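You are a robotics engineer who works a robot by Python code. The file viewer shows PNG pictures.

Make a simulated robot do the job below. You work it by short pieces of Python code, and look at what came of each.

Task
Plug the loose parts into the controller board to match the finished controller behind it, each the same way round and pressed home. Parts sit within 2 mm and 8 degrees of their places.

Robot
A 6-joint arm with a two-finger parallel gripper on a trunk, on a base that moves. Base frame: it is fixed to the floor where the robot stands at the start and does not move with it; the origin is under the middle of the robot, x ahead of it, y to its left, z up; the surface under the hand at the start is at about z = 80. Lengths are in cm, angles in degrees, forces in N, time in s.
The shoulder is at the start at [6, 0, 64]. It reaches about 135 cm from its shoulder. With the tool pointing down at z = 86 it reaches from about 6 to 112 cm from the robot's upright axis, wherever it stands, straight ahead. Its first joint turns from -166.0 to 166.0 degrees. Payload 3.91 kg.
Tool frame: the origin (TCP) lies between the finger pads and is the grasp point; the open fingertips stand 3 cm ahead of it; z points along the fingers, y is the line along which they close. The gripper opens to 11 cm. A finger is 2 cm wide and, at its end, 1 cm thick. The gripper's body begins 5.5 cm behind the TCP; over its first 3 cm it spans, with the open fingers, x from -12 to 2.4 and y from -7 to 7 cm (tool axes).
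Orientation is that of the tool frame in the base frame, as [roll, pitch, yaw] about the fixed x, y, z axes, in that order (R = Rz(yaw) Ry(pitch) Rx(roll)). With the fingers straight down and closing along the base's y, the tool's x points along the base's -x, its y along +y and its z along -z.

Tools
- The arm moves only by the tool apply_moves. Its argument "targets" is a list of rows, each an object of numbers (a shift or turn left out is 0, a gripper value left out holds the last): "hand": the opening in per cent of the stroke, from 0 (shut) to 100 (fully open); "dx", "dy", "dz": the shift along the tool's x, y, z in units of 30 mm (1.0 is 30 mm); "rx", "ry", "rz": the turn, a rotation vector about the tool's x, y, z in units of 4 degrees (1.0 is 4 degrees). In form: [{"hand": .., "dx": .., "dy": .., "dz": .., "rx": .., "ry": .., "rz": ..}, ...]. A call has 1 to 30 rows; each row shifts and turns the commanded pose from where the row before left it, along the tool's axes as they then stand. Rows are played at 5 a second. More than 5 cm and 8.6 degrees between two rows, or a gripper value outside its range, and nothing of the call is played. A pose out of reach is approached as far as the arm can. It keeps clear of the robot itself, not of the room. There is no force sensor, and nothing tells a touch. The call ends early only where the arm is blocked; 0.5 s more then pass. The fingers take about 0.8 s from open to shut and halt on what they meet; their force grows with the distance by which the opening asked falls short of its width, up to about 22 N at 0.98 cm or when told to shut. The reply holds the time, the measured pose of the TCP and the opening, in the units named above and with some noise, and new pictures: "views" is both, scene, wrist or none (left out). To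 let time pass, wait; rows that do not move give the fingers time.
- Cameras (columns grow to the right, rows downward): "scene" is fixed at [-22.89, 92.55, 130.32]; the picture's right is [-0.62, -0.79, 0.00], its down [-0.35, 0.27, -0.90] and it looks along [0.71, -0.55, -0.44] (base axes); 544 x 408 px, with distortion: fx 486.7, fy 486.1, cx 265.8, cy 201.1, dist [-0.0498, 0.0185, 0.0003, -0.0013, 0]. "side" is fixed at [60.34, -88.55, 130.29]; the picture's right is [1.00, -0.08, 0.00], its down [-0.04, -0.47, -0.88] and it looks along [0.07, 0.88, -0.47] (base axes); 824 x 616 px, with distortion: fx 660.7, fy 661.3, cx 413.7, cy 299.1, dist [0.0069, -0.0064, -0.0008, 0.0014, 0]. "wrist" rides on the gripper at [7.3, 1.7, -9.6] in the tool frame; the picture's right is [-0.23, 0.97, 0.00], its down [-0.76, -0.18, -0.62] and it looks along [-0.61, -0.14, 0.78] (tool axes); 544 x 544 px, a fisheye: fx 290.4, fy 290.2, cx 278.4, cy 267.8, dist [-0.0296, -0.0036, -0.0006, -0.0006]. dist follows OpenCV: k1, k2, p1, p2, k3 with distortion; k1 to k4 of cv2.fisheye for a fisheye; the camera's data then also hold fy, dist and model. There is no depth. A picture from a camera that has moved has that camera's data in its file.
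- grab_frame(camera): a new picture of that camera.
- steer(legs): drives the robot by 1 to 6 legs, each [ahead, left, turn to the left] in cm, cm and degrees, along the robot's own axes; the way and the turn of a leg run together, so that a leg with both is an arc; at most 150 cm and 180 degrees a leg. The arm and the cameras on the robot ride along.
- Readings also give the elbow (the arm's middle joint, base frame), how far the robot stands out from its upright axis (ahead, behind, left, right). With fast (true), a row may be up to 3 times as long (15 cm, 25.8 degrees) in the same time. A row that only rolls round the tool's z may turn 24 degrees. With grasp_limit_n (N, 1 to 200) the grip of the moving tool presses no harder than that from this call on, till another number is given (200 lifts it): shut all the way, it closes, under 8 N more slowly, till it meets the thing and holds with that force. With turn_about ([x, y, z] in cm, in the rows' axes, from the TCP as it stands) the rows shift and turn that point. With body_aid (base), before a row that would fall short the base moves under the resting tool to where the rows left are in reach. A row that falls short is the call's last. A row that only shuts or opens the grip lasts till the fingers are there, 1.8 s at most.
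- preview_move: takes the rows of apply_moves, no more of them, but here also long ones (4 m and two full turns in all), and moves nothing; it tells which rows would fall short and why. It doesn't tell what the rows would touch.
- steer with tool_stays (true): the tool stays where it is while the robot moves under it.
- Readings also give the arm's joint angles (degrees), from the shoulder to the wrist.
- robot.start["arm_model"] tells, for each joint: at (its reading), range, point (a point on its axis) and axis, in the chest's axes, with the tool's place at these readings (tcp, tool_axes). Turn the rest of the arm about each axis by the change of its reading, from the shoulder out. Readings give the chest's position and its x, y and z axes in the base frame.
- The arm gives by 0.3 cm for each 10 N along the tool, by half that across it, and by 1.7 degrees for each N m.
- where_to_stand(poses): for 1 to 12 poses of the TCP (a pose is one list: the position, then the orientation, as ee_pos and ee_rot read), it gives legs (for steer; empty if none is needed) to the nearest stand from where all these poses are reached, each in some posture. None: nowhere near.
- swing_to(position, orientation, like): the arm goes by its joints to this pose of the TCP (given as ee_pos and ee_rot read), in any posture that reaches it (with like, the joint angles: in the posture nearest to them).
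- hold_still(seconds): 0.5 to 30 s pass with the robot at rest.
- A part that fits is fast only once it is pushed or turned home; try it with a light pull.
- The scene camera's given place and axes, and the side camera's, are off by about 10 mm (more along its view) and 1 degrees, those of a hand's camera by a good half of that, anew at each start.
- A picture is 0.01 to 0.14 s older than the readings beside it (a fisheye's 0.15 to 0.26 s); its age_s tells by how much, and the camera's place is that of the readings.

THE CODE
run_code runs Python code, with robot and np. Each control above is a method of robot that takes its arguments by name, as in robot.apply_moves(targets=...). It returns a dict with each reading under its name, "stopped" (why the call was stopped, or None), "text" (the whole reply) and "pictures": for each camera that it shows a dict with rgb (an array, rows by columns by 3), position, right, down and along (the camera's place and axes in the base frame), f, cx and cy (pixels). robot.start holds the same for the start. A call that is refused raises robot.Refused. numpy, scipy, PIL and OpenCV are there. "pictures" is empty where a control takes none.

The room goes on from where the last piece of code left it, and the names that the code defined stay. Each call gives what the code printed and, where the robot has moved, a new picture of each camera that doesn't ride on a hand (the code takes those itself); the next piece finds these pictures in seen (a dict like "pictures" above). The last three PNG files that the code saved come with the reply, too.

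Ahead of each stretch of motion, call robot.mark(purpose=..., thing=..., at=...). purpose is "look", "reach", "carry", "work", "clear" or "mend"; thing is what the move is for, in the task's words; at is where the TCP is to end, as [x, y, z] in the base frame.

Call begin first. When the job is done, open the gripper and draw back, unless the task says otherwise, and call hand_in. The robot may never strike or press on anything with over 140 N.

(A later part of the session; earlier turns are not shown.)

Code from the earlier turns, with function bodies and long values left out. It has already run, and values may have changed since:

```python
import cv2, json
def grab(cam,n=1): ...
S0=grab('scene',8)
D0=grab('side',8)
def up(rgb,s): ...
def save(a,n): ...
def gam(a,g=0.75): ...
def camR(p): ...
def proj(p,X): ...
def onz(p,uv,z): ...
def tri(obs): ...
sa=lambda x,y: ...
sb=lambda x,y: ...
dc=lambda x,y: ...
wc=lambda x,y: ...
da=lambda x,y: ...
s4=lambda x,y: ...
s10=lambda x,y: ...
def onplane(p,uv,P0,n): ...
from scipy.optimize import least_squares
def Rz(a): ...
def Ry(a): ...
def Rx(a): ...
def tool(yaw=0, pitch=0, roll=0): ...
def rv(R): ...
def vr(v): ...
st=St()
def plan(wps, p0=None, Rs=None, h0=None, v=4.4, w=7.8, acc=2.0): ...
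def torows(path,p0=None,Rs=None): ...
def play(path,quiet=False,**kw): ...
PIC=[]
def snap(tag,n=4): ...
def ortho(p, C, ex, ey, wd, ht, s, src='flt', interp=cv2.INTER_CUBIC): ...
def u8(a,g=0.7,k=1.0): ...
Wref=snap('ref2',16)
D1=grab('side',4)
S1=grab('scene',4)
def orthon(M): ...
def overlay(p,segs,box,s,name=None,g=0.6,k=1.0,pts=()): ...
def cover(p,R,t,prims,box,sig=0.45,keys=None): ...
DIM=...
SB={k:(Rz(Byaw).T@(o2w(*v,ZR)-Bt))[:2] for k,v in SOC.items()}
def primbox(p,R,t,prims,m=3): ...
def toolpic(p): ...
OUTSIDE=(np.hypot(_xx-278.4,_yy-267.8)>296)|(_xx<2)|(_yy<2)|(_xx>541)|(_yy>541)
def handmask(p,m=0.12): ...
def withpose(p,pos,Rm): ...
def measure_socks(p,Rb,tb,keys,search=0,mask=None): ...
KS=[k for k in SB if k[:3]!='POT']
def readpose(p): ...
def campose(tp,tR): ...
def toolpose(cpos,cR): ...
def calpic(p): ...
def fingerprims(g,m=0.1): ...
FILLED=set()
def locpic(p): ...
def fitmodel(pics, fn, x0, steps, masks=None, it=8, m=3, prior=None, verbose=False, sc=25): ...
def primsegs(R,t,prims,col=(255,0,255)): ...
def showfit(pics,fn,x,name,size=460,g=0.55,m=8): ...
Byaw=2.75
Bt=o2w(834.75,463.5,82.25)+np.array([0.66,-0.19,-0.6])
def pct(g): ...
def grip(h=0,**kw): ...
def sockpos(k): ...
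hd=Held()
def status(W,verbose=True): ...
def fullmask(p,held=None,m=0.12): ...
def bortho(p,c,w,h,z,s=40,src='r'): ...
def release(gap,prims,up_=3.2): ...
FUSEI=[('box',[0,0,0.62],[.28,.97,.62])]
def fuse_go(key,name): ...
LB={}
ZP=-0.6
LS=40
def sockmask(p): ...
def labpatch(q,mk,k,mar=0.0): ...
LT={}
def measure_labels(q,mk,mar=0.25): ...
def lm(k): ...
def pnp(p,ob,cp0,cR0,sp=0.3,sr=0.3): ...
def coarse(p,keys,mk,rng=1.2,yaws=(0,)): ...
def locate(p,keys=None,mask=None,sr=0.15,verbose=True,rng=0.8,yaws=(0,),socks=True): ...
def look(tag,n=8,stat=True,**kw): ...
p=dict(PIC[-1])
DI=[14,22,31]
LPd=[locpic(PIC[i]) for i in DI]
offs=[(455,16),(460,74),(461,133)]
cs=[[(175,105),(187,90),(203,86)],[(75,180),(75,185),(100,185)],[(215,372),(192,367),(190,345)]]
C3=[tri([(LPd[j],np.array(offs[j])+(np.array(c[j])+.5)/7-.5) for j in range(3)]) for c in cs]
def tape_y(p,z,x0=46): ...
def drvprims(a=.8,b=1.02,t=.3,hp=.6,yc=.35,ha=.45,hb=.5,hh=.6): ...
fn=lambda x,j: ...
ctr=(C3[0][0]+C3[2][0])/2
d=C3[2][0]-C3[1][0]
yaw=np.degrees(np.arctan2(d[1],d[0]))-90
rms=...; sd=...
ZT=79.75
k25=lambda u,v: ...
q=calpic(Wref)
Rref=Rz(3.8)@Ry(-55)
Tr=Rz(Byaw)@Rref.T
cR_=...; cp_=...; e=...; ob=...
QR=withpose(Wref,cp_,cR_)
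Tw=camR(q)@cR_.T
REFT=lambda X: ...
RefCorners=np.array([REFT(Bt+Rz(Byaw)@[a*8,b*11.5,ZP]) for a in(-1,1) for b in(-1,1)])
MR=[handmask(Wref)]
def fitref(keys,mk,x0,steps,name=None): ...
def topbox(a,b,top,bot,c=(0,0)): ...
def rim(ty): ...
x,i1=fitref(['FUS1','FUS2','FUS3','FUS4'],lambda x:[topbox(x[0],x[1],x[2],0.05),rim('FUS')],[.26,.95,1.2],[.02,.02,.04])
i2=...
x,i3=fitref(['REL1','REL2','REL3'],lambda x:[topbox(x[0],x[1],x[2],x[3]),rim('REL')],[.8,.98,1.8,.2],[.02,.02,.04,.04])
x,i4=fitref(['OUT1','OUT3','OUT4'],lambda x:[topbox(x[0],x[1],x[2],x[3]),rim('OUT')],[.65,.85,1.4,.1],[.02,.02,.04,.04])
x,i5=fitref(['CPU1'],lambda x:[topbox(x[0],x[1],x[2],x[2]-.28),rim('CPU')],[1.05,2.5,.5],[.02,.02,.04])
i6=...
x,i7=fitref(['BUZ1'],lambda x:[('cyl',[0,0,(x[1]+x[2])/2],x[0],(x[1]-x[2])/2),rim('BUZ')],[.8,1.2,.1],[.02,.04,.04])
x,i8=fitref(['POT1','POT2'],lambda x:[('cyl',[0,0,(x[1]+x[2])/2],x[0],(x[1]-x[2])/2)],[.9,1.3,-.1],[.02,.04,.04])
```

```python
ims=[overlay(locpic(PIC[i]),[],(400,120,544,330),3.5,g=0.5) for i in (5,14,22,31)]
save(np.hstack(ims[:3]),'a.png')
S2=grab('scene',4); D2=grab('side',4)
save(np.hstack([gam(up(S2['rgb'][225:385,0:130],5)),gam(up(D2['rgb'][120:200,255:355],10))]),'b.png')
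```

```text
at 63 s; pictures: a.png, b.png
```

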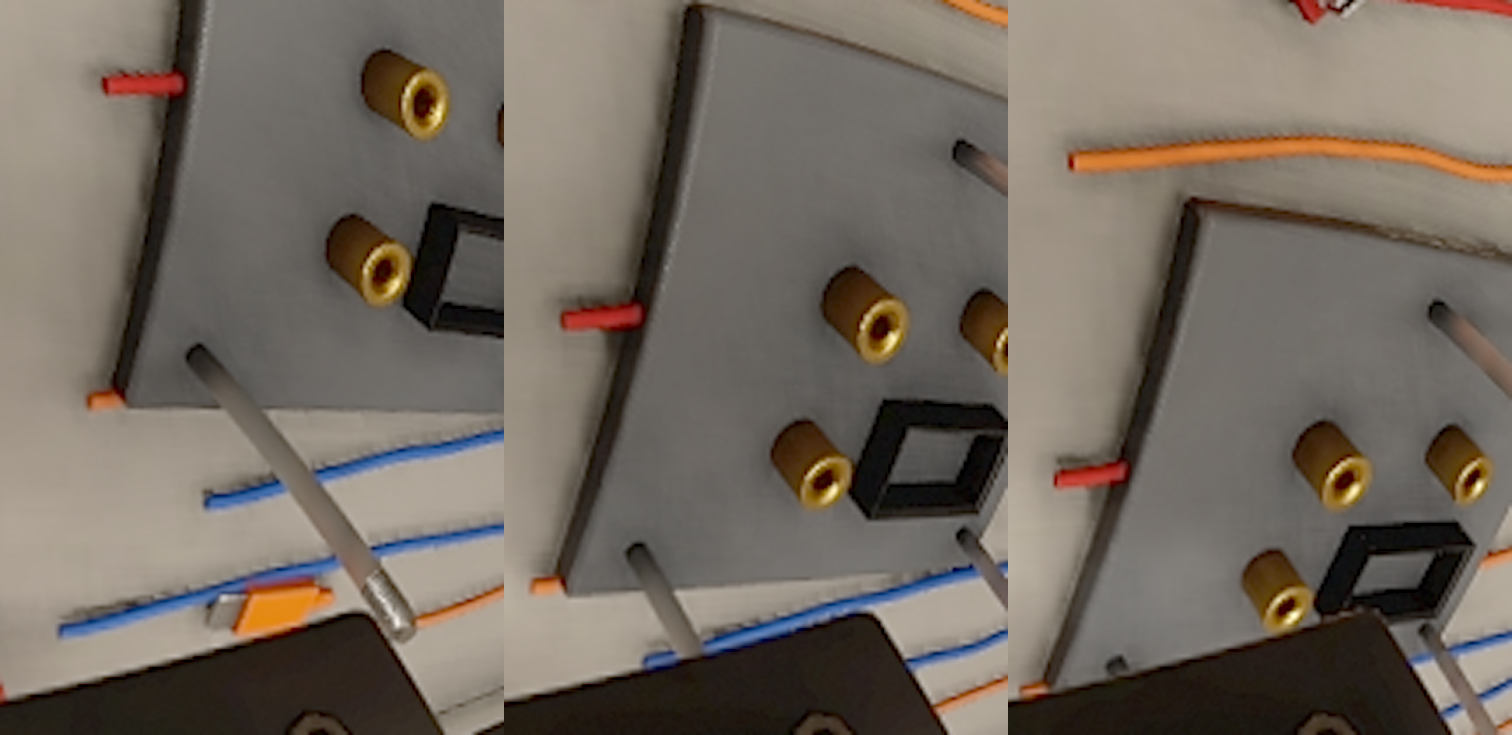

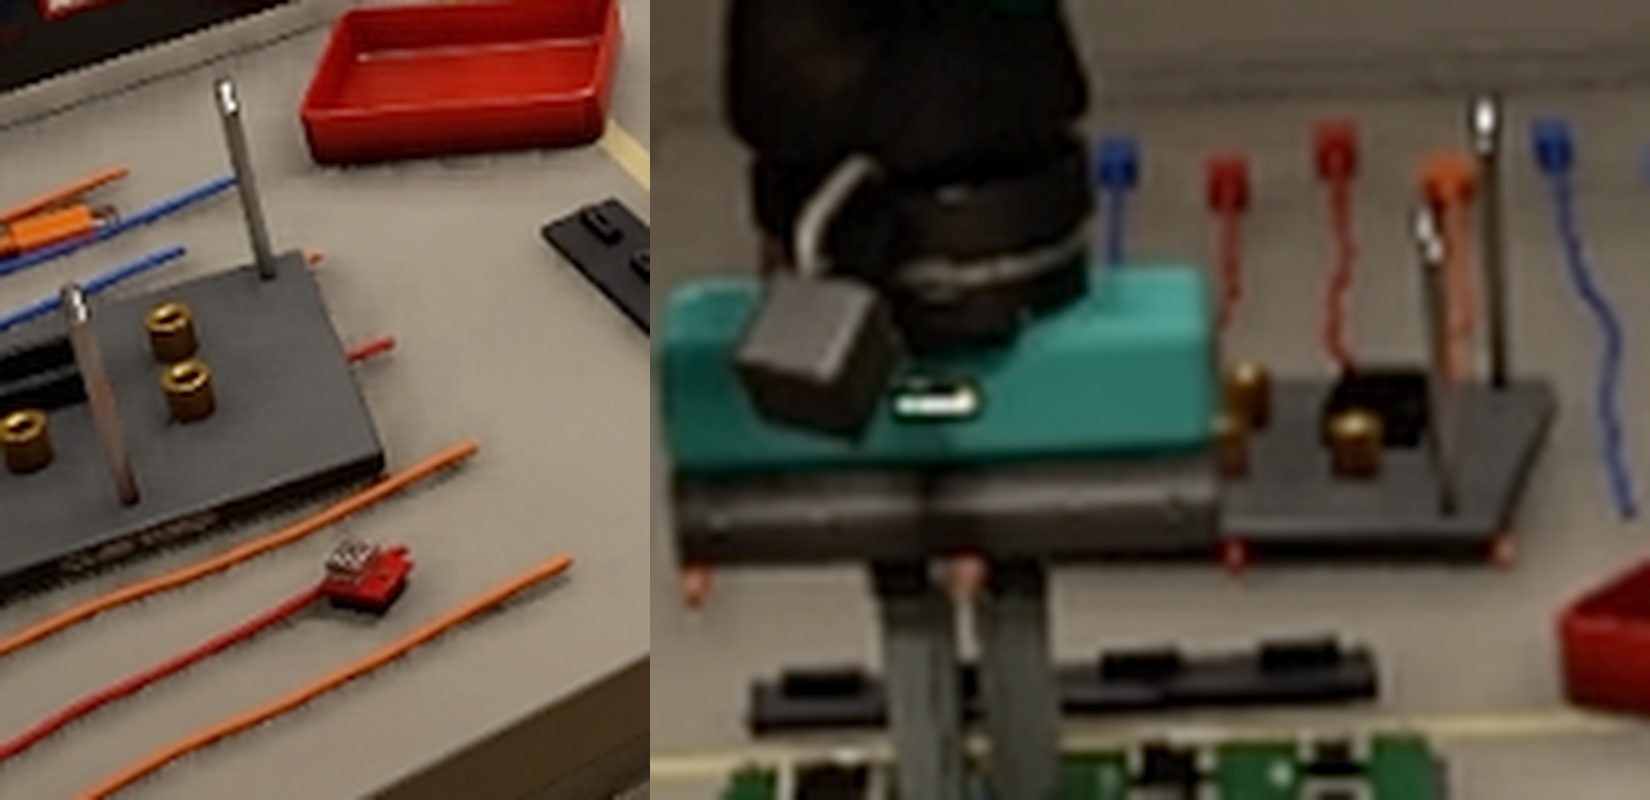

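```python
s5=lambda x,y:np.array([80+(x+.5)/5-.5,110+(y+.5)/5-.5]); d6=lambda x,y:np.array([230+(x+.5)/6-.5,140+(y+.5)/6-.5])
W0c=calpic(PIC[0])
tabl={'display':(wc(521,191),0.95,sa(678,824),dc(520,597)),'cpu':(wc(387,282),0.9,sa(740,773),dc(573,690)),'brass':(wc(683,136),1.0,sa(580,872),dc(497,516)),'signBR':(wc(443,346),0.1,sa(648,765),dc(671,667)),'signBL':(wc(1019,249),0.1,sa(100,962),dc(612,357)),'yellow':(wc(81,391),1.4,sa(1057,680),dc(512,1122)),'blueA':(wc(151,199),1.4,sa(1066,775),dc(295,868)),'brass2':(wc(259,432),1.0,sa(783,694),dc(729,840))}
PW={k:onz(W0c,v[0],ZT+v[1])[0] for k,v in tabl.items()}
cS=[(sockpos(k),s5(*uv)) for k,uv in {'OUT1':(440,672),'OUT2':(524,639),'OUT3':(603,608),'OUT4':(678,578),'REL1':(755,548),'REL2':(825,521),'DRV1':(491,711),'DRV4':(734,613),'BUZ1':(887,559),'CPU1':(638,785),'DIS1':(964,634)}.items()]
cS+=[(REFT(sockpos(k)+[0,0,h]),s10(*uv)) for k,h,uv in [('POT1',1.4,(786,688)),('POT2',1.4,(938,643)),('BUZ1',1.22,(1078,295)),('REL2',1.65,(1018,128)),('OUT1',1.5,(290,315))]]
cS+=[(PW[k],tabl[k][2]) for k in tabl]+[(np.array([50.57,69.37,82.2]),sb(478,692)),(np.array([39.1,68.36,82.2]),sb(611,806)),(np.array([37.5,82,80.7]),sb(293,997))]
cD=[(sockpos(k),d6(*uv)) for k,uv in {'DIS1':(252,497),'CPU1':(258,351),'REL2':(572,492),'BUZ1':(447,503),'OUT1':(560,330)}.items()]+[(PW[k],tabl[k][3]) for k in tabl]+[(np.array([50.57,69.37,82.2]),d6(539,234)),(np.array([39.1,68.36,82.2]),d6(252,252)),(np.array([37.5,82,80.7]),d6(249,190))]
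def fixcam(p,c):
    X=np.array([a for a,b in c]); U=np.array([b for a,b in c]); R_=orthon(camR(p))
    f=lambda x:np.r_[((proj(withpose(p,p['position']+x[:3],vr(x[3:])@R_),X)-U)/0.7).ravel(),x[:3]/1.2,x[3:]/1.0]
    s=least_squares(f,np.zeros(6),loss='soft_l1'); print(s.x,np.round(s.fun[:-6]*.7,1)); return p['position']+s.x[:3],vr(s.x[3:])@R_
SCP=fixcam(S0,cS); DCP=fixcam(D0,cD); Sc=withpose(S0,*SCP); Dc=withpose(D0,*DCP)
print(PW)
c35=lambda x,y:np.array([400+(x+.5)/3.5-.5,120+(y+.5)/3.5-.5])
b1=tri([(locpic(PIC[5]),c35(196,353)),(locpic(PIC[14]),c35(635-504,552)),(locpic(PIC[22]),c35(1118-1008,664))]); b2=tri([(locpic(PIC[14]),c35(962-504,152)),(locpic(PIC[22]),c35(1438-1008,313))]); print(b1,b2)
print('pin top',onplane(locpic(PIC[5]),c35(405,632),b1[0],np.array([0,1.,0])), onplane(Sc,np.array([72,287])/5+[0,225],b2[0],np.array([0.7,-.7,0])),onz(Sc,np.array([130,503])/5+[0,225],80.7))
for k,o in {'sign top right':[(Sc,sa(482,268)),(Dc,dc(972,186))],'sign top left':[(Sc,s4(197,289)),(Dc,np.array([250+1170/6,662/6]))],'bracket':[(Dc,da(1015,307)),(Sc,s4(388,133))],'red cap':[(Sc,sb(929,243)),(Dc,dc(1003,381)),(calpic(Wref),k25(265,485))],'purpleC':[(Dc,dc(994,337)),(calpic(Wref),k25(390,451))],'buzzer':[(Sc,sa(688,672)),(Dc,dc(857,806))],'orange':[(Sc,sb(362,508)),(calpic(Wref),k25(1175,150))],'blackcap':[(Sc,sb(290,466)),(calpic(Wref),k25(1133,250))],'panel top':[(Sc,sb(195,88)),(Dc,np.array([250+970/6,482/6]))],'panel top back':[(Sc,sb(168,72)),(Dc,np.array([250+1060/6,478/6]))]}.items(): print(k,*tri(o))
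for k,uv in {'greenA':dc(236,675),'purpleA':dc(365,530),'greenB':dc(1279,741),'greenC':dc(960,296),'purpleB':dc(1124,587),'purpleC':dc(994,337)}.items(): print(k,onz(Dc,uv,ZT+0.9))
for k,uv in {'wall1':dc(1120,443),'wall2':dc(1440,810),'edge1':dc(210,510),'edge2':dc(5,1200),'signfoot':dc(1016,644),'black1':dc(1090,555),'black2':dc(997,498),'gusset':dc(958,567)}.items(): print(k,onz(Dc,uv,ZT))
for k,uv in {'blueB':sb(288,415)}.items(): print(k,onz(Sc,uv,ZT+1.3))
for k,uv in {'panel corner':sb(283,545),'stand front left':sb(510,530),'stand front right':sb(900,400),'stand back left':sb(402,448),'wall':sb(330,385),'tray':sb(487,650),'edge':sb(790,920)}.items(): print(k,onz(Sc,uv,ZT))
```

```text
[ 0.185 -0.038 -0.137  0.14  -0.013  0.439] [ 0.  -0.3 -0.1 -0.2  0.  -0.2  0.3 -0.1  0.3 -0.  -0.1  0.1  0.  -0.2 -0.1 -0.2  0.1 -0.3  0.2 -0.1 -0.1 -0.4  0.2  0.3  0.5  0.   1.   0.1  0.6  0.4  0.1
 -0.6 -0.2  0.1 -0.3 -0.1  0.1  0.6 -0.6  0.3 -1.7  1.5  0.  -0.4 -0.2 -0.3  0.3 -0.2 -0.8 -0.1 -0.3  0.6 -0.1  0.7]
[-0.351  0.511 -0.171  0.452  0.6   -0.413] [-0.1  0.2  0.   0.1 -0.2  0.6 -0.1  0.1  0.1 -1.1 -0.7 -0.3  0.4 -2.  -0.3  0.1  0.9  2.   1.3  0.6 -0.8 -0.6  0.3  0.5  0.1  0.1  0.  -0.3 -0.3 -0.3 -0.1
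 -0. ]
{'display': array([54.311, -7.168, 80.7  ]), 'cpu': array([ 57.445, -16.244,  80.65 ]), 'brass': array([52.72 ,  2.322, 80.75 ]), 'signBR': array([ 62.709, -14.434,  79.85 ]), 'signBL': array([60.678, 27.977, 79.85 ]), 'yellow': array([ 55.027, -44.622,  81.15 ]), 'blueA': array([ 45.168, -29.88 ,  81.15 ]), 'brass2': array([ 64.428, -29.42 ,  80.75 ])}
(array([53.921, 79.918, 81.059]), [array([0.3, 0.2]), array([ 0.3, -0.3]), array([-0.5,  0.1])]) (array([44.555, 86.592, 81.262]), [array([-0., -0.]), array([0., 0.])])
pin top [[54.003 79.918 88.912]] [[44.611 86.649 88.86 ]] [[44.895 86.74  80.7  ]]
sign top right [ 77.651 -13.881 106.127] [array([0.2, 0.5]), array([ 0.6, -1.3])]
sign top left [ 75.639  28.052 106.218] [array([0.3, 0.8]), array([ 0.4, -1.2])]
bracket [ 97.607  -4.065 110.494] [array([ 0.5, -1.3]), array([0.1, 0.6])]
red cap [88.706 19.413 80.552] [array([0.2, 0.3]), array([ 0.6, -0.9]), array([-0.2, -0.4])]
purpleC [89.986 27.868 80.365] [array([ 0.4, -0.6]), array([-0.4, -0.8])]
buzzer [ 70.581 -27.639  80.802] [array([0.1, 0.1]), array([ 0.2, -0.2])]
orange [72.972 66.671 80.999] [array([0.1, 0.2]), array([0.2, 0.4])]
blackcap [80.864 68.043 80.762] [array([0.2, 0.2]), array([0.2, 0.5])]
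panel top [ 73.516  70.671 104.498] [array([0.6, 1.5]), array([ 0.3, -1.3])]
panel top back [ 77.045  70.964 104.537] [array([0.6, 1.6]), array([ 0.3, -1.4])]
greenA [[ 39.632 -13.446  80.65 ]]
purpleA [[44.752  1.642 80.65 ]]
greenB [[ 91.926 -24.671  80.65 ]]
greenC [[88.874 35.615 80.65 ]]
purpleB [[88.687 -9.788 80.65 ]]
purpleC [[89.665 26.911 80.65 ]]
wall1 [[94.468  9.871 79.75 ]]
wall2 [[ 97.949 -29.468  79.75 ]]
edge1 [[34.305  6.983 79.75 ]]
edge2 [[ 36.85  -45.154  79.75 ]]
signfoot [[ 81.587 -13.553  79.75 ]]
black1 [[88.28  -4.576 79.75 ]]
black2 [[84.406  3.083 79.75 ]]
gusset [[80.149 -5.106 79.75 ]]
blueB [[87.216 66.107 81.05 ]]
panel corner [[73.97  70.847 79.75 ]]
stand front left [[68.103 60.524 79.75 ]]
stand front right [[69.09  34.851 79.75 ]]
stand back left [[81.42  61.526 79.75 ]]
wall [[92.92  61.882 79.75 ]]
tray [[57.391 66.295 79.75 ]]
edge [[31.337 64.698 79.75 ]]
at 63 s; pictures: none, as the robot has not moved
```

```python
AM=robot.start['arm_model']; Q0=np.array(AM['at']); APT=np.array(AM['point']); AAX=np.array(AM['axis']); ATCP=np.array(AM['tcp']); AR=orthon(np.array(AM['tool_axes']).T)
def chest(r=None):
    r=r or st.last; return np.array(r['chest position']),orthon(np.array(r['chest axes']).T)
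def fk(q,ch):
    R=np.eye(3); t=np.zeros(3); Ts=[]
    for j in range(7):
        if j!=2:
            Rj=vr(AAX[j]/np.linalg.norm(AAX[j])*(q[j]-Q0[j])); t=t+R@(APT[j]-Rj@APT[j]); R=R@Rj
        Ts.append((ch[1]@R,ch[0]+ch[1]@t))
    return Ts[-1][0]@ATCP+Ts[-1][1],Ts[-1][0]@AR,Ts
JI=[0,1,3,4,5,6]
def ik(p,R,ch,q0):
    q=np.array(q0,float)
    for it in range(40):
        a,b,Ts=fk(q,ch); e=np.r_[p-a,np.radians(rv(R@b.T))*20]
        if np.linalg.norm(e)<0.01: break
        J=np.zeros((6,6))
        for c,j in enumerate(JI):
            ax=Ts[j][0]@AAX[j]; J[:3,c]=np.cross(ax,a-(Ts[j][0]@APT[j]+Ts[j][1])); J[3:,c]=ax*20
        d=np.degrees(J.T@np.linalg.solve(J@J.T+0.3*np.eye(6),e)); q[JI]+=d*min(1,20/np.abs(d).max())
    return q,np.linalg.norm(e)
print(fk(st.last['joint angles'],chest())[0],st.p)
HAND=[('box',[0,0,-6.4],[2.4,7,.9]),('box',[0,0,-8.9],[2.6,6.8,1.6]),('cyl',[0,0,-13.7],3.4,3.2),('box',[-10.2,0,-8.7],[2.1,4.6,3.2]),('box',[-5.5,0,-12.7],[4.2,1.5,1.3]),('box',[8.0,1.9,-10.4],[1.7,1.7,1.7]),('box',[-3.4,0,-8.8],[.9,1.5,1.9])]
def handsegs(tp,tR,g): return primsegs(tR,tp,HAND+fingerprims(g,0)[:4],(0,255,0))
def armcaps(q,ch):
    _,_,Ts=fk(q,ch); T=lambda j,v:Ts[j][0]@v+Ts[j][1]
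    wc_=APT[5]; return dict(upper=(T(1,APT[1]),T(1,APT[3]),7.0),fore=(T(3,APT[4]-AAX[4]*12),T(4,wc_-AAX[4]*6),5.3),wrist=(T(4,wc_-AAX[5]*2),T(4,wc_+AAX[5]*2),4.9))
ims=[]
for pic,cam,i,box,s in ((S0,SCP,0,(320,0,430,100),5),(D0,DCP,0,(255,0,475,225),500/225),(S1,SCP,1,(140,30,260,150),500/120),(D1,DCP,1,(280,20,440,180),500/160),(S2,SCP,-1,(150,85,310,245),500/160),(D2,DCP,-1,(215,55,375,215),500/160)):
    p=PIC[i]; tp,tR=readpose(p); sg=handsegs(tp,tR,p['gap']); ch=chest(); A=armcaps(p['q'],ch)
    for k,(a,b,r) in A.items():
        n=np.cross(b-a,cam[0]-a); n*=r/np.linalg.norm(n); sg+=[(a+n,b+n,(255,255,0)),(a-n,b-n,(255,255,0))]
    ims.append(cv2.resize(overlay(withpose(pic,*cam),sg,box,s,g=0.6),(500,500)))
save(np.vstack([np.hstack(ims[0::2]),np.hstack(ims[1::2])]),'a.png')
```

```text
[44.63  47.65  85.403] [44.86 47.5  85.18]
at 63 s; pictures: a.png
```

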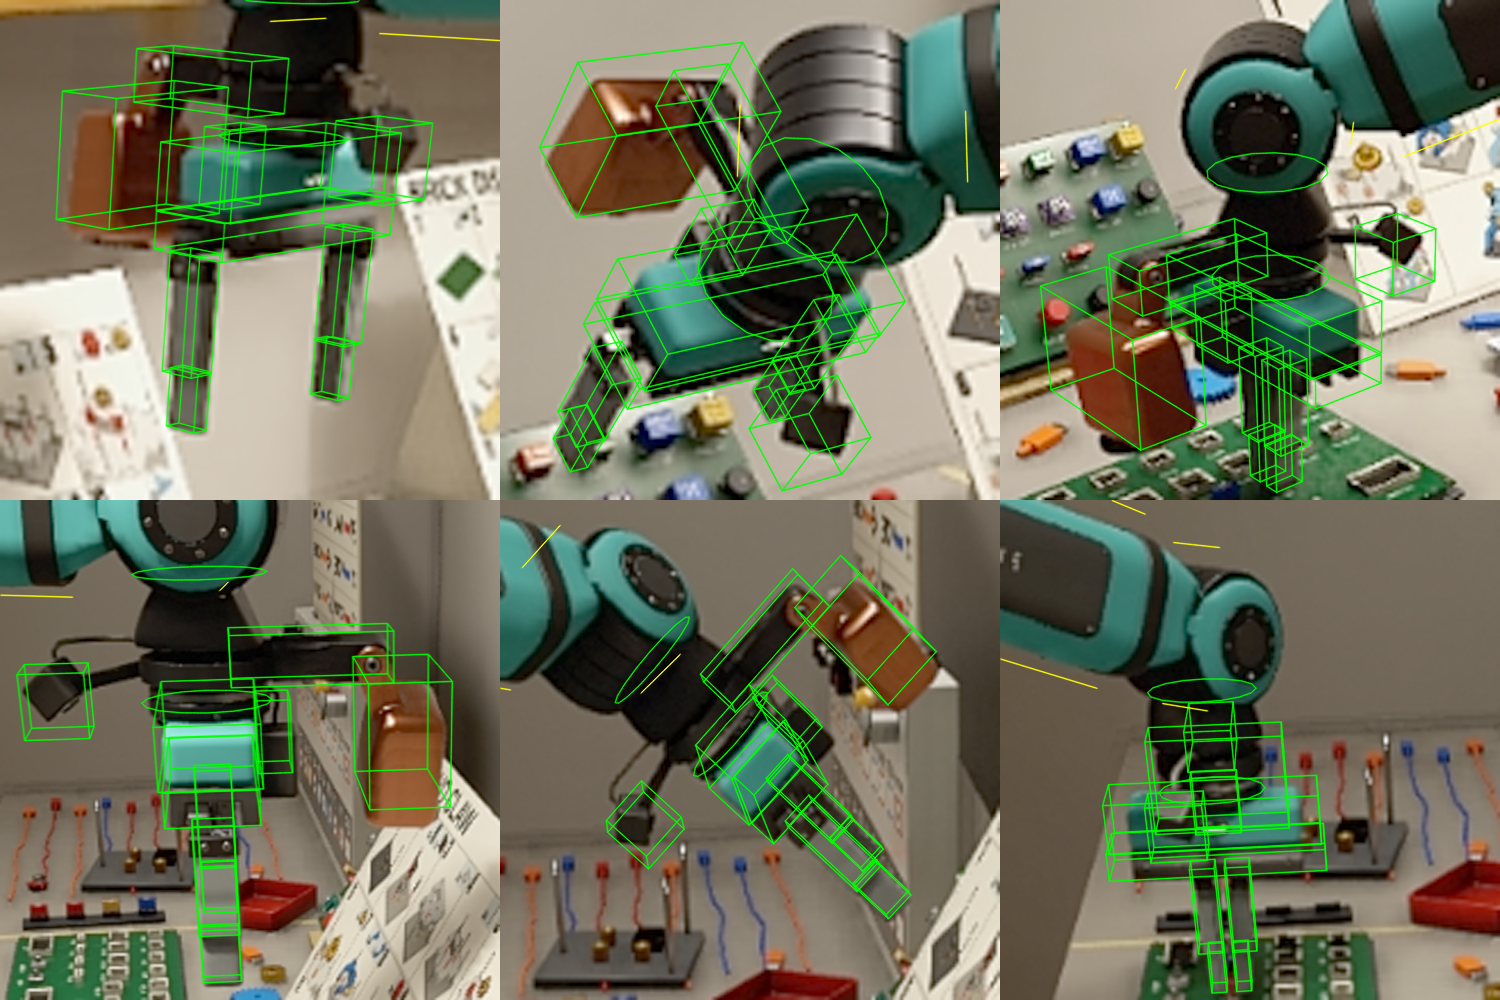

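```python
HAND=[('box',[0,0,-6.4],[2.4,7,.9]),('box',[0,0,-8.9],[2.6,6.8,1.6]),('cyl',[0,0,-13.7],3.5,3.2),('box',[-10.1,0,-8.0],[2.0,3.5,3.4]),('box',[-5.5,0,-12.7],[4.2,1.5,1.3]),('box',[7.9,1.8,-10.4],[1.6,1.6,1.6]),('box',[-3.4,0,-8.8],[.9,1.5,1.9])]
release(1.5,FUSEI)
G=np.array([37.5,82.0,0])+Rz(-51)@[0,.3,0]+[0,0,83.8]
robot.mark(purpose='reach',thing='red driver',at=G.tolist())
path=plan([dict(p=st.cp+[0,0,3.6],v=2.0),dict(p=[41,66,90],R=tool(15),h=pct(3.2),r=.5),dict(p=G+[0,0,5.0],R=tool(-51)),dict(p=G+[0,0,2.6],v=1.5)])
print(len(path),robot.preview_move(targets=torows(path[:30]))['text'])
play(path)
W=snap('drv_pre',10); q=calpic(W)
fn=lambda x,j:(Rz(x[3]),x[:3],drvprims(*x[4:]))
x,rms,sd,_=fitmodel([q],fn,np.r_[37.5,82,ZT,-51,.8,1.02,.3,.6,.3,.5,.5,.7],[.03,.03,0,1,.03,.03,0,0,.03,.03,.03,0],[handmask(W)],it=10); print(x,rms,sd)
im=showfit([q],fn,x,None,size=500,m=12)
save(np.hstack([im,u8(cv2.resize(W['flt'],(1000,1000),interpolation=cv2.INTER_CUBIC))]),'a.png')
```

```text
24 every row is in reach
t 69.5 p [37.72 82.02 86.56] err [-0.013 -0.169  0.16 ] rot err [-0.063  0.078  0.1  ] gap 3.17 q [-68.9, 29.1, 0.0, 72.0, 0.1, 78.7, 119.9]
[ 37.432  82.073  79.75  -53.222   0.508   1.111   0.3     0.6     0.213   0.289   0.63    0.7  ] 38.201333925559524 [0.007 0.007 0.    0.374 0.011 0.009 0.    0.    0.011 0.01  0.007 0.   ]
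at 70 s; pictures: scene, side, a.png
```

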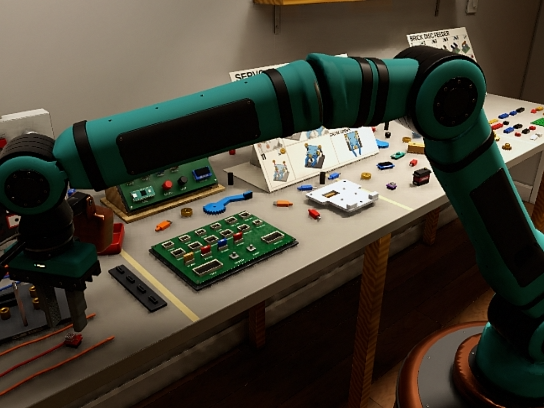

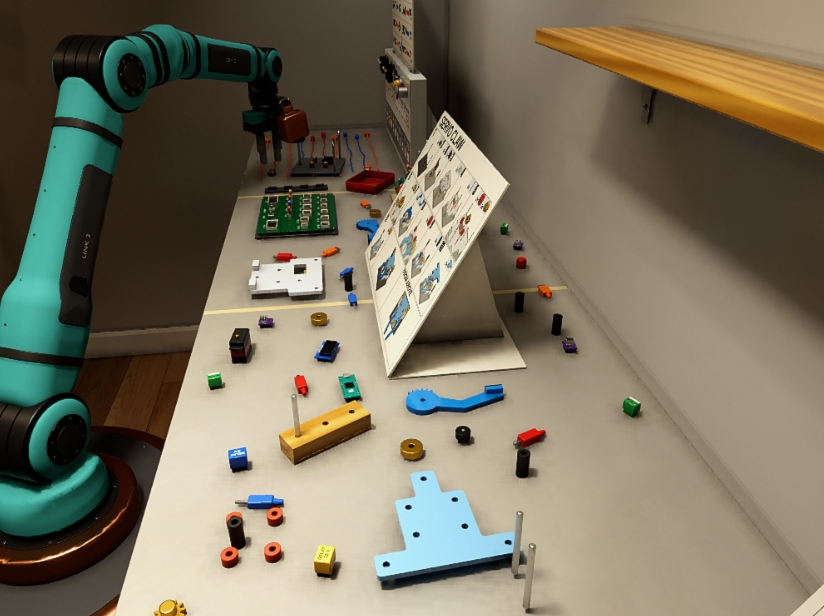

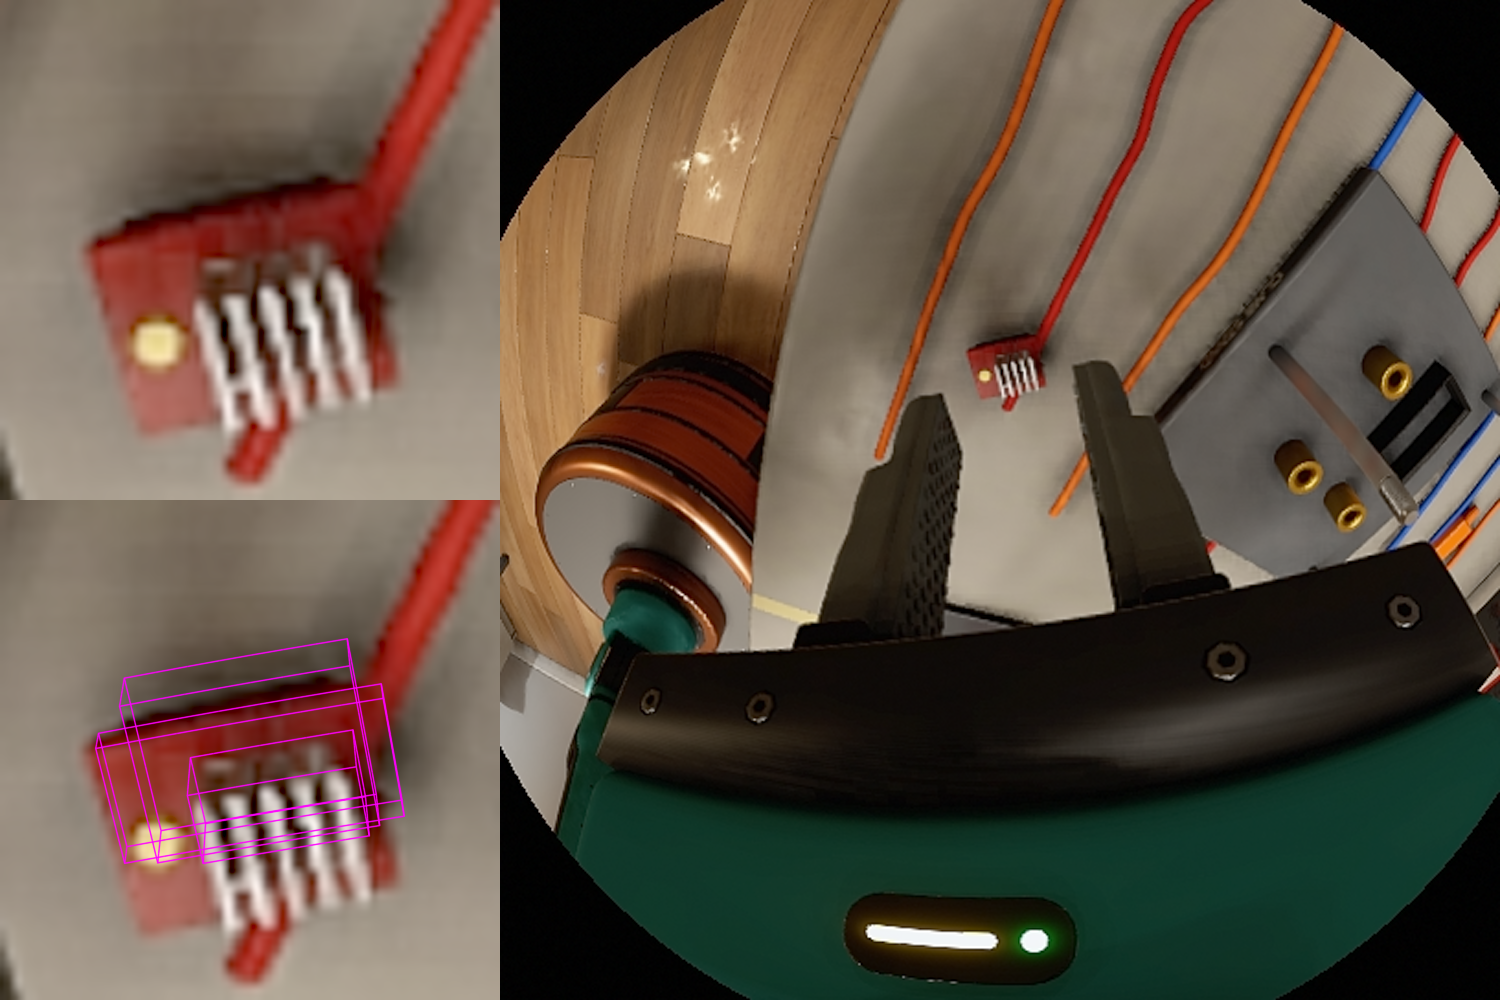

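```python
def drvprims(a=.8,b=1.02,t=.3,hp=.6,yc=.3,ha=.5,hb=.5,hh=.6,yd=-.62):
    g={i:100+i for i in range(6)}
    return [('box',[0,0,hp+t/2],[a,b,t/2]),('box',[0,0,hp/2],[.7,.9,hp/2]),('cyl',[0,yd,hp+t+.04],.19,.04),('box',[0,yc,hp+t+.08],[ha,hb,.08])]+[('box',[0,yc+(hb-.05)*j/2,hp+t+hh/2],[ha,.05,hh/2],g) for j in(-2,-1,0,1,2)]
def gridinit(q,fn,x0,mask,rng=0.6,yaws=(0,),j=0):
    # slide the rendered model over the picture; returns the best x
    best=None
    for dy in yaws:
        x=np.array(x0,float); x[3]+=dy; R,t,pr=fn(x,j); uv=proj(q,t)[0]; J=np.c_[proj(q,t+[.1,0,0])[0]-uv,proj(q,t+[0,.1,0])[0]-uv]*10
        s=int(np.ceil(rng*np.abs(J).max())); box=primbox(q,R,t,pr,4); x0_,y0,x1,y1=box; C,keys=cover(q,R,t,pr,box,sig=0.8)
        A=C.reshape(-1,len(keys)).astype(np.float64); G=np.linalg.inv(A.T@A+1e-2*np.eye(len(keys)))
        I=cv2.GaussianBlur(np.pad(q['flt'],((s,s),(s,s),(0,0)),mode='edge'),(0,0),0.7)[y0:y1+2*s,x0_:x1+2*s]; ones=np.ones(C.shape[:2],np.float32); ex=0; tot=0
        for c in range(3):
            Ic=np.ascontiguousarray(I[...,c]-I[...,c].mean()); b=np.stack([cv2.matchTemplate(Ic,np.ascontiguousarray(C[...,k]),cv2.TM_CCORR) for k in range(len(keys))],-1).astype(np.float64)
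            m1=cv2.matchTemplate(Ic,ones,cv2.TM_CCORR)**2/ones.size; ex=ex+np.einsum('ijk,kl,ijl->ij',b,G,b)-m1; tot=tot+cv2.matchTemplate(Ic*Ic,ones,cv2.TM_CCORR)-m1
        sc=ex/np.maximum(tot,1); jj,ii=np.unravel_index(sc.argmax(),sc.shape); x[:2]+=np.linalg.solve(J,[ii-s,jj-s])
        if best is None or sc.max()>best[0]: best=(sc.max(),x)
    return best[1],best[0]
fn=lambda x,j:(Rz(x[3]),x[:3],drvprims(*x[4:]))
x0=np.r_[37.5,82,ZT,-51,.8,1.02,.3,.6,.3,.5,.5,.6,-.62]
x1,sc=gridinit(q,fn,x0,handmask(W),0.5,(-4,-2,0,2)); print(x1,sc)
x1,rms,sd,_=fitmodel([q],fn,x1,[.03,.03,0,1]+[0]*9,[handmask(W)],it=6); print(x1,rms)
# all views; the last one gets its own small offset
def fn4(x,j): return Rz(x[3]),x[:3]+(np.r_[x[13:15],0] if j==3 else 0),drvprims(*x[4:13])
xa=np.r_[x0,x1[:2]-x0[:2]]; xa[:2]=[37.5,82.05]; xa[13:15]=x1[:2]-xa[:2]
xa,rms,sd,_=fitmodel(LPd+[q],fn4,xa,[.03,.03,0,1,.02,.02,.03,.03,.02,.02,.02,.03,.02,.03,.03],[OUTSIDE]*3+[handmask(W)],it=12,m=2); print(xa,rms,sd)
showfit(LPd+[q],fn4,xa,'a.png',size=400)
```

```text
[ 37.508  81.716  79.75  -53.      0.8     1.02    0.3     0.6     0.3     0.5     0.5     0.6    -0.62 ] 0.4643435947509831
[ 37.508  81.766  79.75  -50.873   0.8     1.02    0.3     0.6     0.3     0.5     0.5     0.6    -0.62 ] 36.0057407947718
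[ 37.491  81.868  79.75  -50.948   0.823   1.042   0.264   0.87    0.293   0.537   0.548   0.748  -0.7    -0.004   0.003] 21.21189668369489 [0.003 0.005 0.    0.098 0.004 0.004 0.013 0.014 0.003 0.003 0.001 0.006 0.006 0.003 0.007]
at 70 s; pictures: a.png
```

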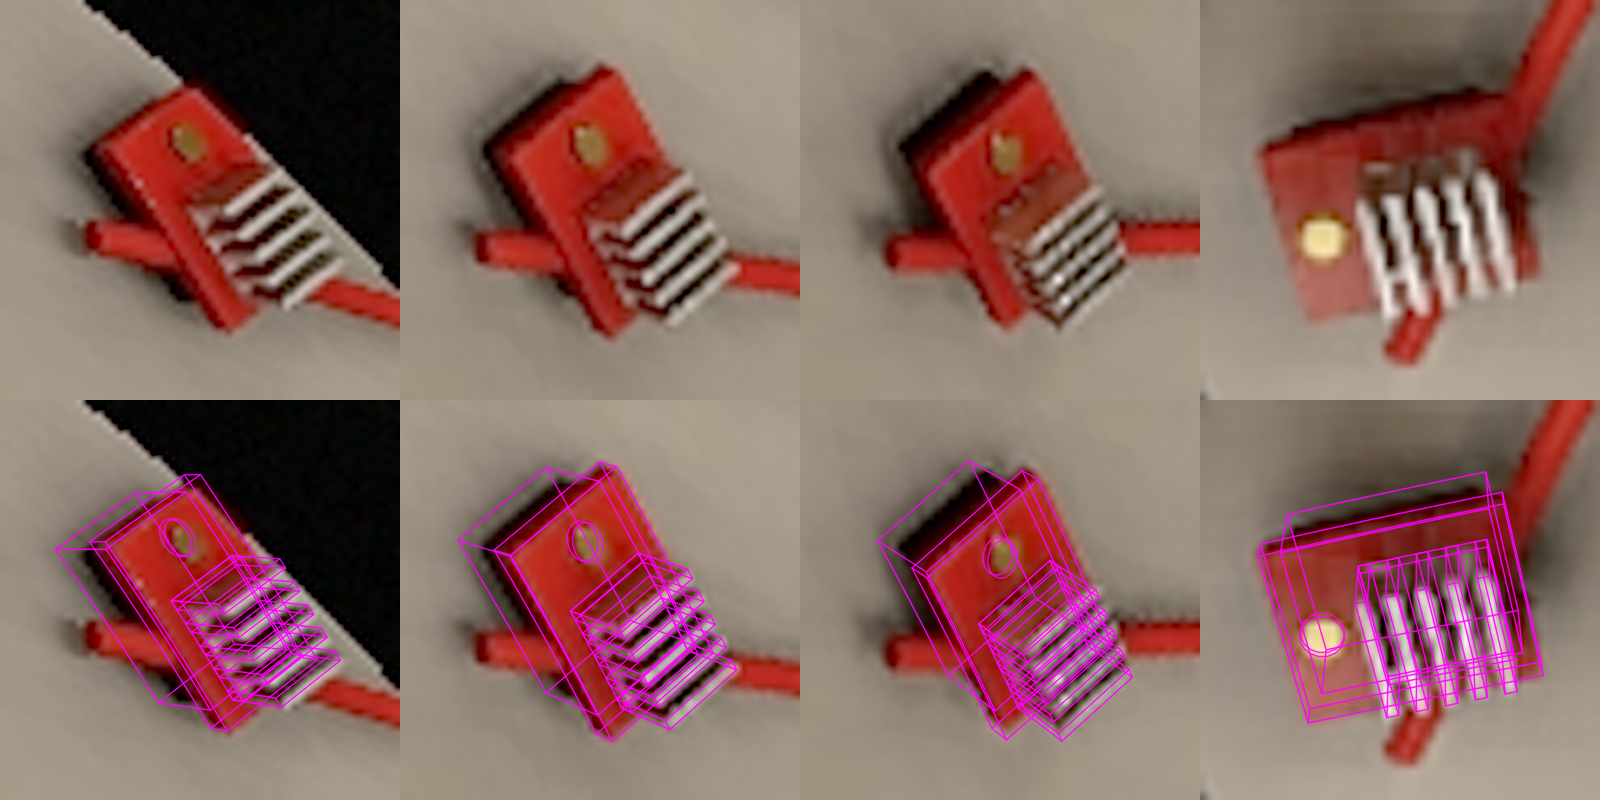

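```python
def shifted(pr,dz): return [(p[0],np.array(p[1],float)+[0,0,dz])+tuple(p[2:]) for p in pr]
x,i2=fitref(['DRV1','DRV2','DRV3','DRV4'],lambda x:shifted(drvprims(.82,1.04,.26,.8,x[2],.54,.545,x[1],x[3]),x[0]-1.06)+[rim('DRV')],[.55,.75,.3,-.68],[.04,.04,.02,.02],'b.png')
DRV=drvprims(.82,1.04,.26,.82,.295,.54,.545,.75,-.68)
def partfn(prims): return lambda x,j:(Rz(x[3]),x[:3],prims)
def fitpart(W,prims,x0,freez=False,rng=0.0,yaws=(0,),it=6,m=2):
    q=locpic(W); mk=handmask(W,0.06); fn=partfn(prims); x=np.array(x0,float)
    if rng: x,sc=gridinit(q,fn,x,mk,rng,yaws)
    x,rms,sd,_=fitmodel([q],fn,x,[.03,.03,.04 if freez else 0,1],[mk],it=it,m=m); return x,rms,sd
x,rms,sd=fitpart(W,DRV,xa[:4]); print(x,rms); print(fitpart(W,DRV,x,True))
P_=x.copy(); tp,tR=readpose(W); off=tp-st.cp; print(off)
G=P_[:3]+Rz(P_[3])@[0,.295,0]+[0,0,1.08+0.15+3.0]; off[2]=0.08
play(plan([dict(p=G-off,R=tool(P_[3]),h=pct(2.2),v=1.0)],acc=1.5))
W=snap('drv_at',10); x,rms,sd=fitpart(W,DRV,P_,rng=0.25); tp,tR=readpose(W); print(x,rms,'in tool',tR.T@(x[:3]-tp),rv(tR@tool(x[3]).T)); xz=fitpart(W,DRV,x,True); print(xz,tR.T@(xz[0][:3]-tp))
showfit([calpic(W)],partfn(DRV),x,'a.png',size=600,m=16)
```

```text
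['DRV1', 'DRV2', 'DRV3', 'DRV4'] [ 0.436  0.687  0.306 -0.688] 19.6 [0.008 0.009 0.001 0.006]
[ 37.493  81.85   79.75  -50.912] 23.719177211877785
(array([ 37.447,  81.947,  79.981, -50.849]), np.float64(23.537688061549428), array([0.004, 0.007, 0.017, 0.118]))
[-0.038 -0.195  0.134]
t 71.0 p [37.67 82.15 83.94] err [-0.091 -0.081  0.04 ] rot err [0.078 0.063 0.012] gap 2.27 q [-69.0, 29.5, 0.0, 74.1, 0.1, 76.2, 119.9]
[ 37.441  81.942  79.75  -51.408] 24.789705146468986 in tool [-0.013 -0.249  4.195] [0.007 0.095 0.558]
(array([ 37.431,  81.964,  79.799, -51.319]), np.float64(24.950826188684495), array([0.005, 0.01 , 0.017, 0.134])) [ 0.01  -0.243  4.147]
at 71 s; pictures: scene, side, b.png, a.png
```

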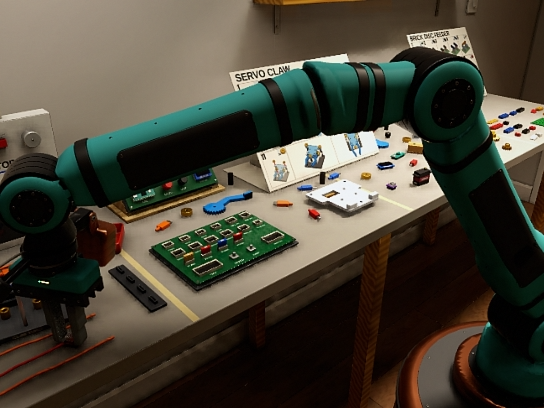

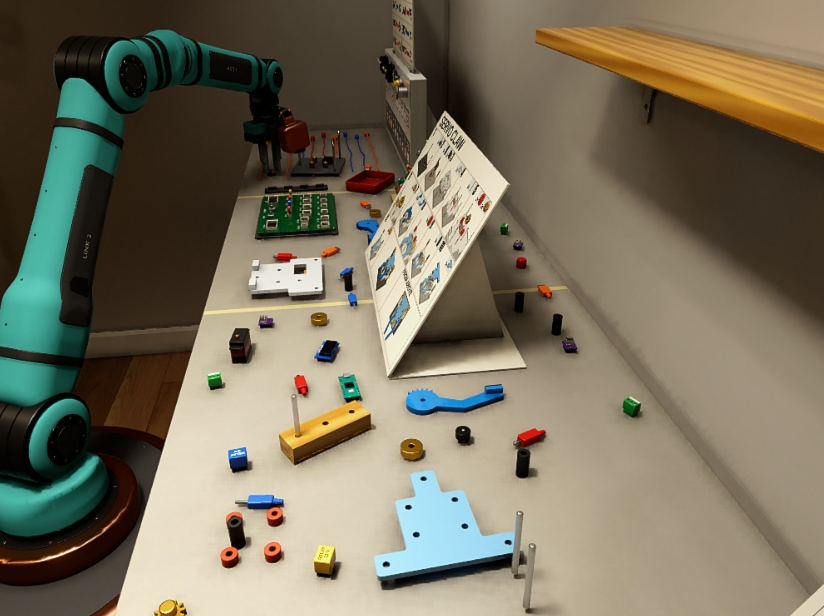

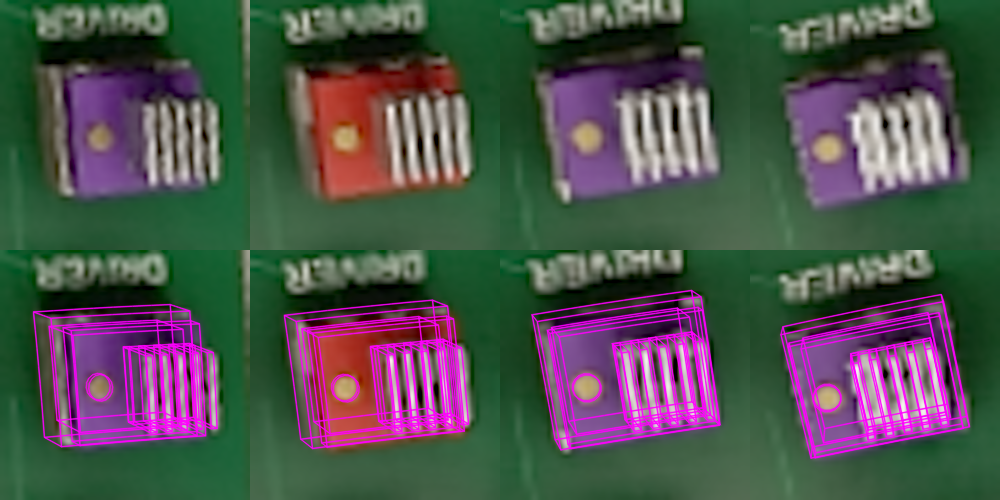

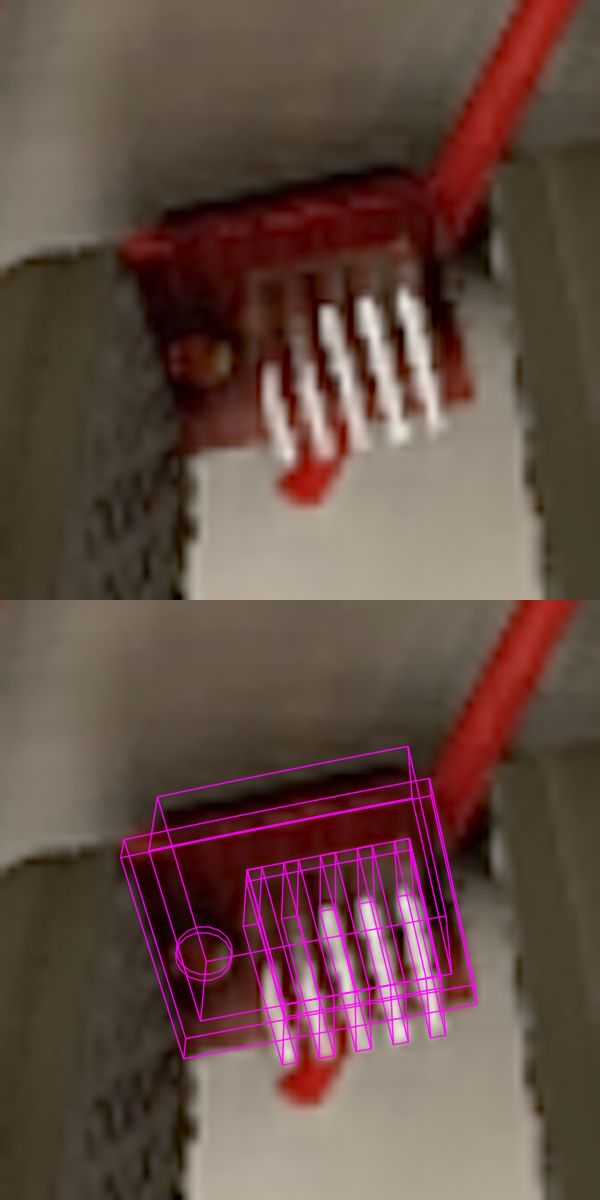

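```python
DRV=drvprims(.82,1.04,.28,.72,.3,.54,.545,.71,-.685)
x,rms,sd=fitpart(W,DRV,x+[0,0,.08,0]); tp,tR=readpose(W); print(x,rms,tR.T@(x[:3]-tp)); INH0=tR.T@(x[:3]-tp)
grip(0)
W=snap('drv_gripped',10)
FLIP=np.diag([-1.,1,-1])
def inhfn(prims,rel): return lambda x,j:(Ry(x[4])@Rz(x[3])@Rx(x[5])@FLIP@Rz(rel),x[:3],prims)
def fitinhand(W,prims,x0,rel,free=(1,1,0,1,0,0),prior=None,it=6,m=2):
    fn=inhfn(prims,rel); x,rms,sd,_=fitmodel([toolpic(W)],fn,x0,np.array([.03,.03,.04,1,1.5,1.5])*free,[handmask(W,0.04)],it=it,m=m,prior=prior); return x,rms,sd
xi,rms,sd=fitinhand(W,DRV,np.r_[INH0[0],-.3,INH0[2],0,0,0],0); print(xi,rms,sd)
showfit([toolpic(W)],inhfn(DRV,0),xi,'a.png',size=600,m=16)
```

```text
[ 37.442  81.926  79.83  -51.555] 25.160672195593854 [-0.026 -0.259  4.115]
t 71.6 p [37.69 82.16 83.96] err [-0.071 -0.071  0.06 ] rot err [0.015 0.141 0.012] gap 1.02 q [-69.0, 29.5, 0.0, 74.0, 0.1, 76.3, 119.8]
[ 0.11  -0.238  4.115 -2.593  0.     0.   ] 19.37569103149598 [0.01  0.005 0.    0.583 0.    0.   ]
at 72 s; pictures: scene, side, a.png
```

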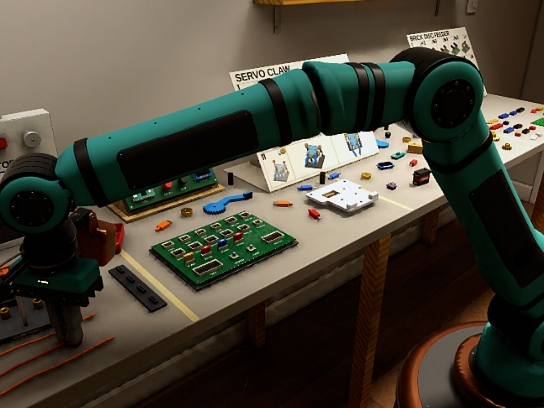

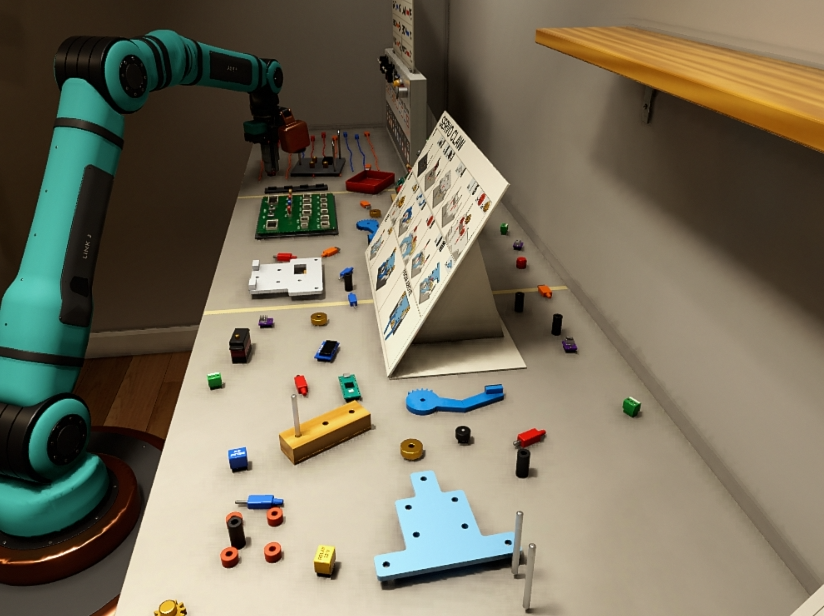

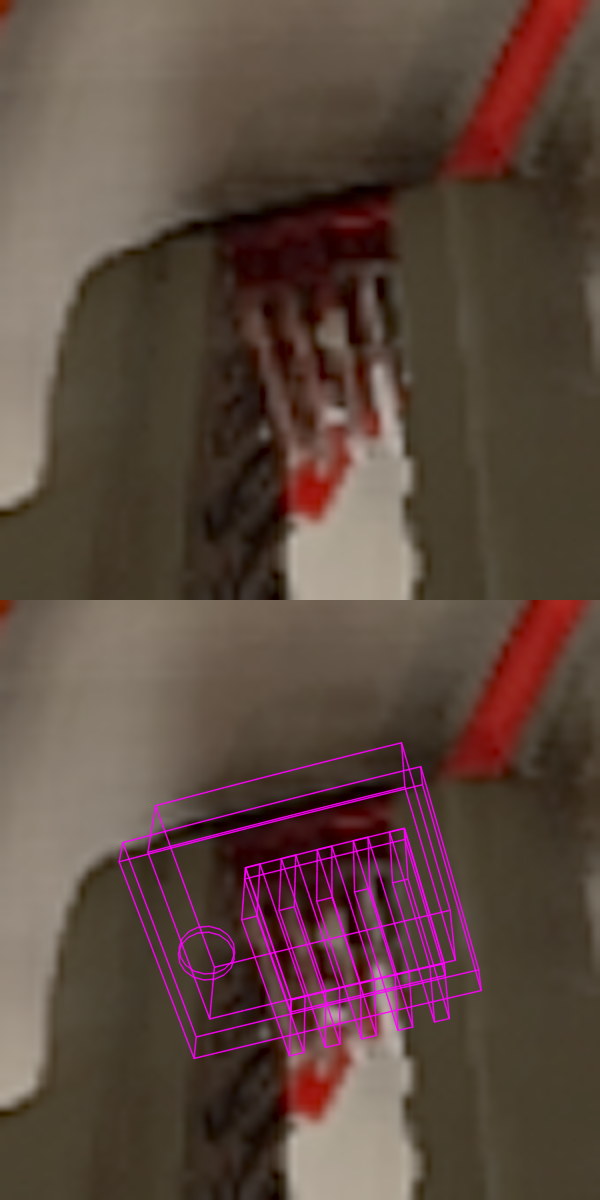

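```python
def hold(name,k,prims,inh,rel,pitch=0.0):
    # the part's frame in the tool: bottom centre at inh, turned by rel about its axis, the tool pitched by pitch
    hd.name=name; hd.k=k; hd.prims=prims; hd.plug=np.array(inh,float); hd.Rin=tool(0,pitch).T@Rz(rel)
    hd.Rdes=Rz(Byaw)@hd.Rin.T; hd.body=(hd.Rin,hd.plug,[(p[0],p[1],np.array(p[2])+.1) if p[0]=='box' else (p[0],p[1],p[2]+.1,p[3]+.1) for p in prims])
def hoverpos(h=0.8,off=(-0.1,0.0,0.12)): return sockpos(hd.k)+[0,0,h]-hd.Rdes@hd.plug-np.array(off)
def showheld(pics,name='a.png',box=(240,175,320,265),s=5.5,g=0.45):
    ims=[]
    for p in pics:
        ims.append(np.vstack([overlay(toolpic(p),[],box,s,g=g),overlay(toolpic(p),primsegs(hd.Rin,hd.plug,hd.prims[:3]),box,s,g=g)]))
    save(np.hstack(ims),name)
hold('red driver','DRV2',DRV,[-0.025,-0.30,4.115],0)
H=hoverpos(); robot.mark(purpose='carry',thing=hd.name,at=(H-[0,0,1.3]).tolist())
play(plan([dict(p=st.cp+[0,0,1.5],v=1.2,r=0),dict(p=st.cp+[0,-0.3,6.2],v=2.8),dict(p=H+[0,0.4,3.0],R=hd.Rdes),dict(p=H,v=1.5)]))
W=look('hover'); showheld(PIC[-3:])
save(u8(up(W['flt'][:360],2.5)),'b.png')
```

```text
t 74.9 p [48.18 55.34 86.68] err [-0.078 -0.149  0.157] rot err [-0.11   0.195 -0.05 ] gap 1.02 q [-52.7, 11.3, 0.0, 98.1, 0.2, 70.6, 49.8]
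locate hover socks 9 labels 17 coarse [ 0.003 -0.05 ] rms 0.057 tool-read [ 0.004  0.055 -0.033] [0.007 0.014 0.004]
   plug-socket (board axes) [-0.038 -0.067  0.735] rot [ 0.017  0.282 -0.028] actual-cmd [-0.114 -0.07   0.056]
at 75 s; pictures: scene, side, a.png, b.png
```

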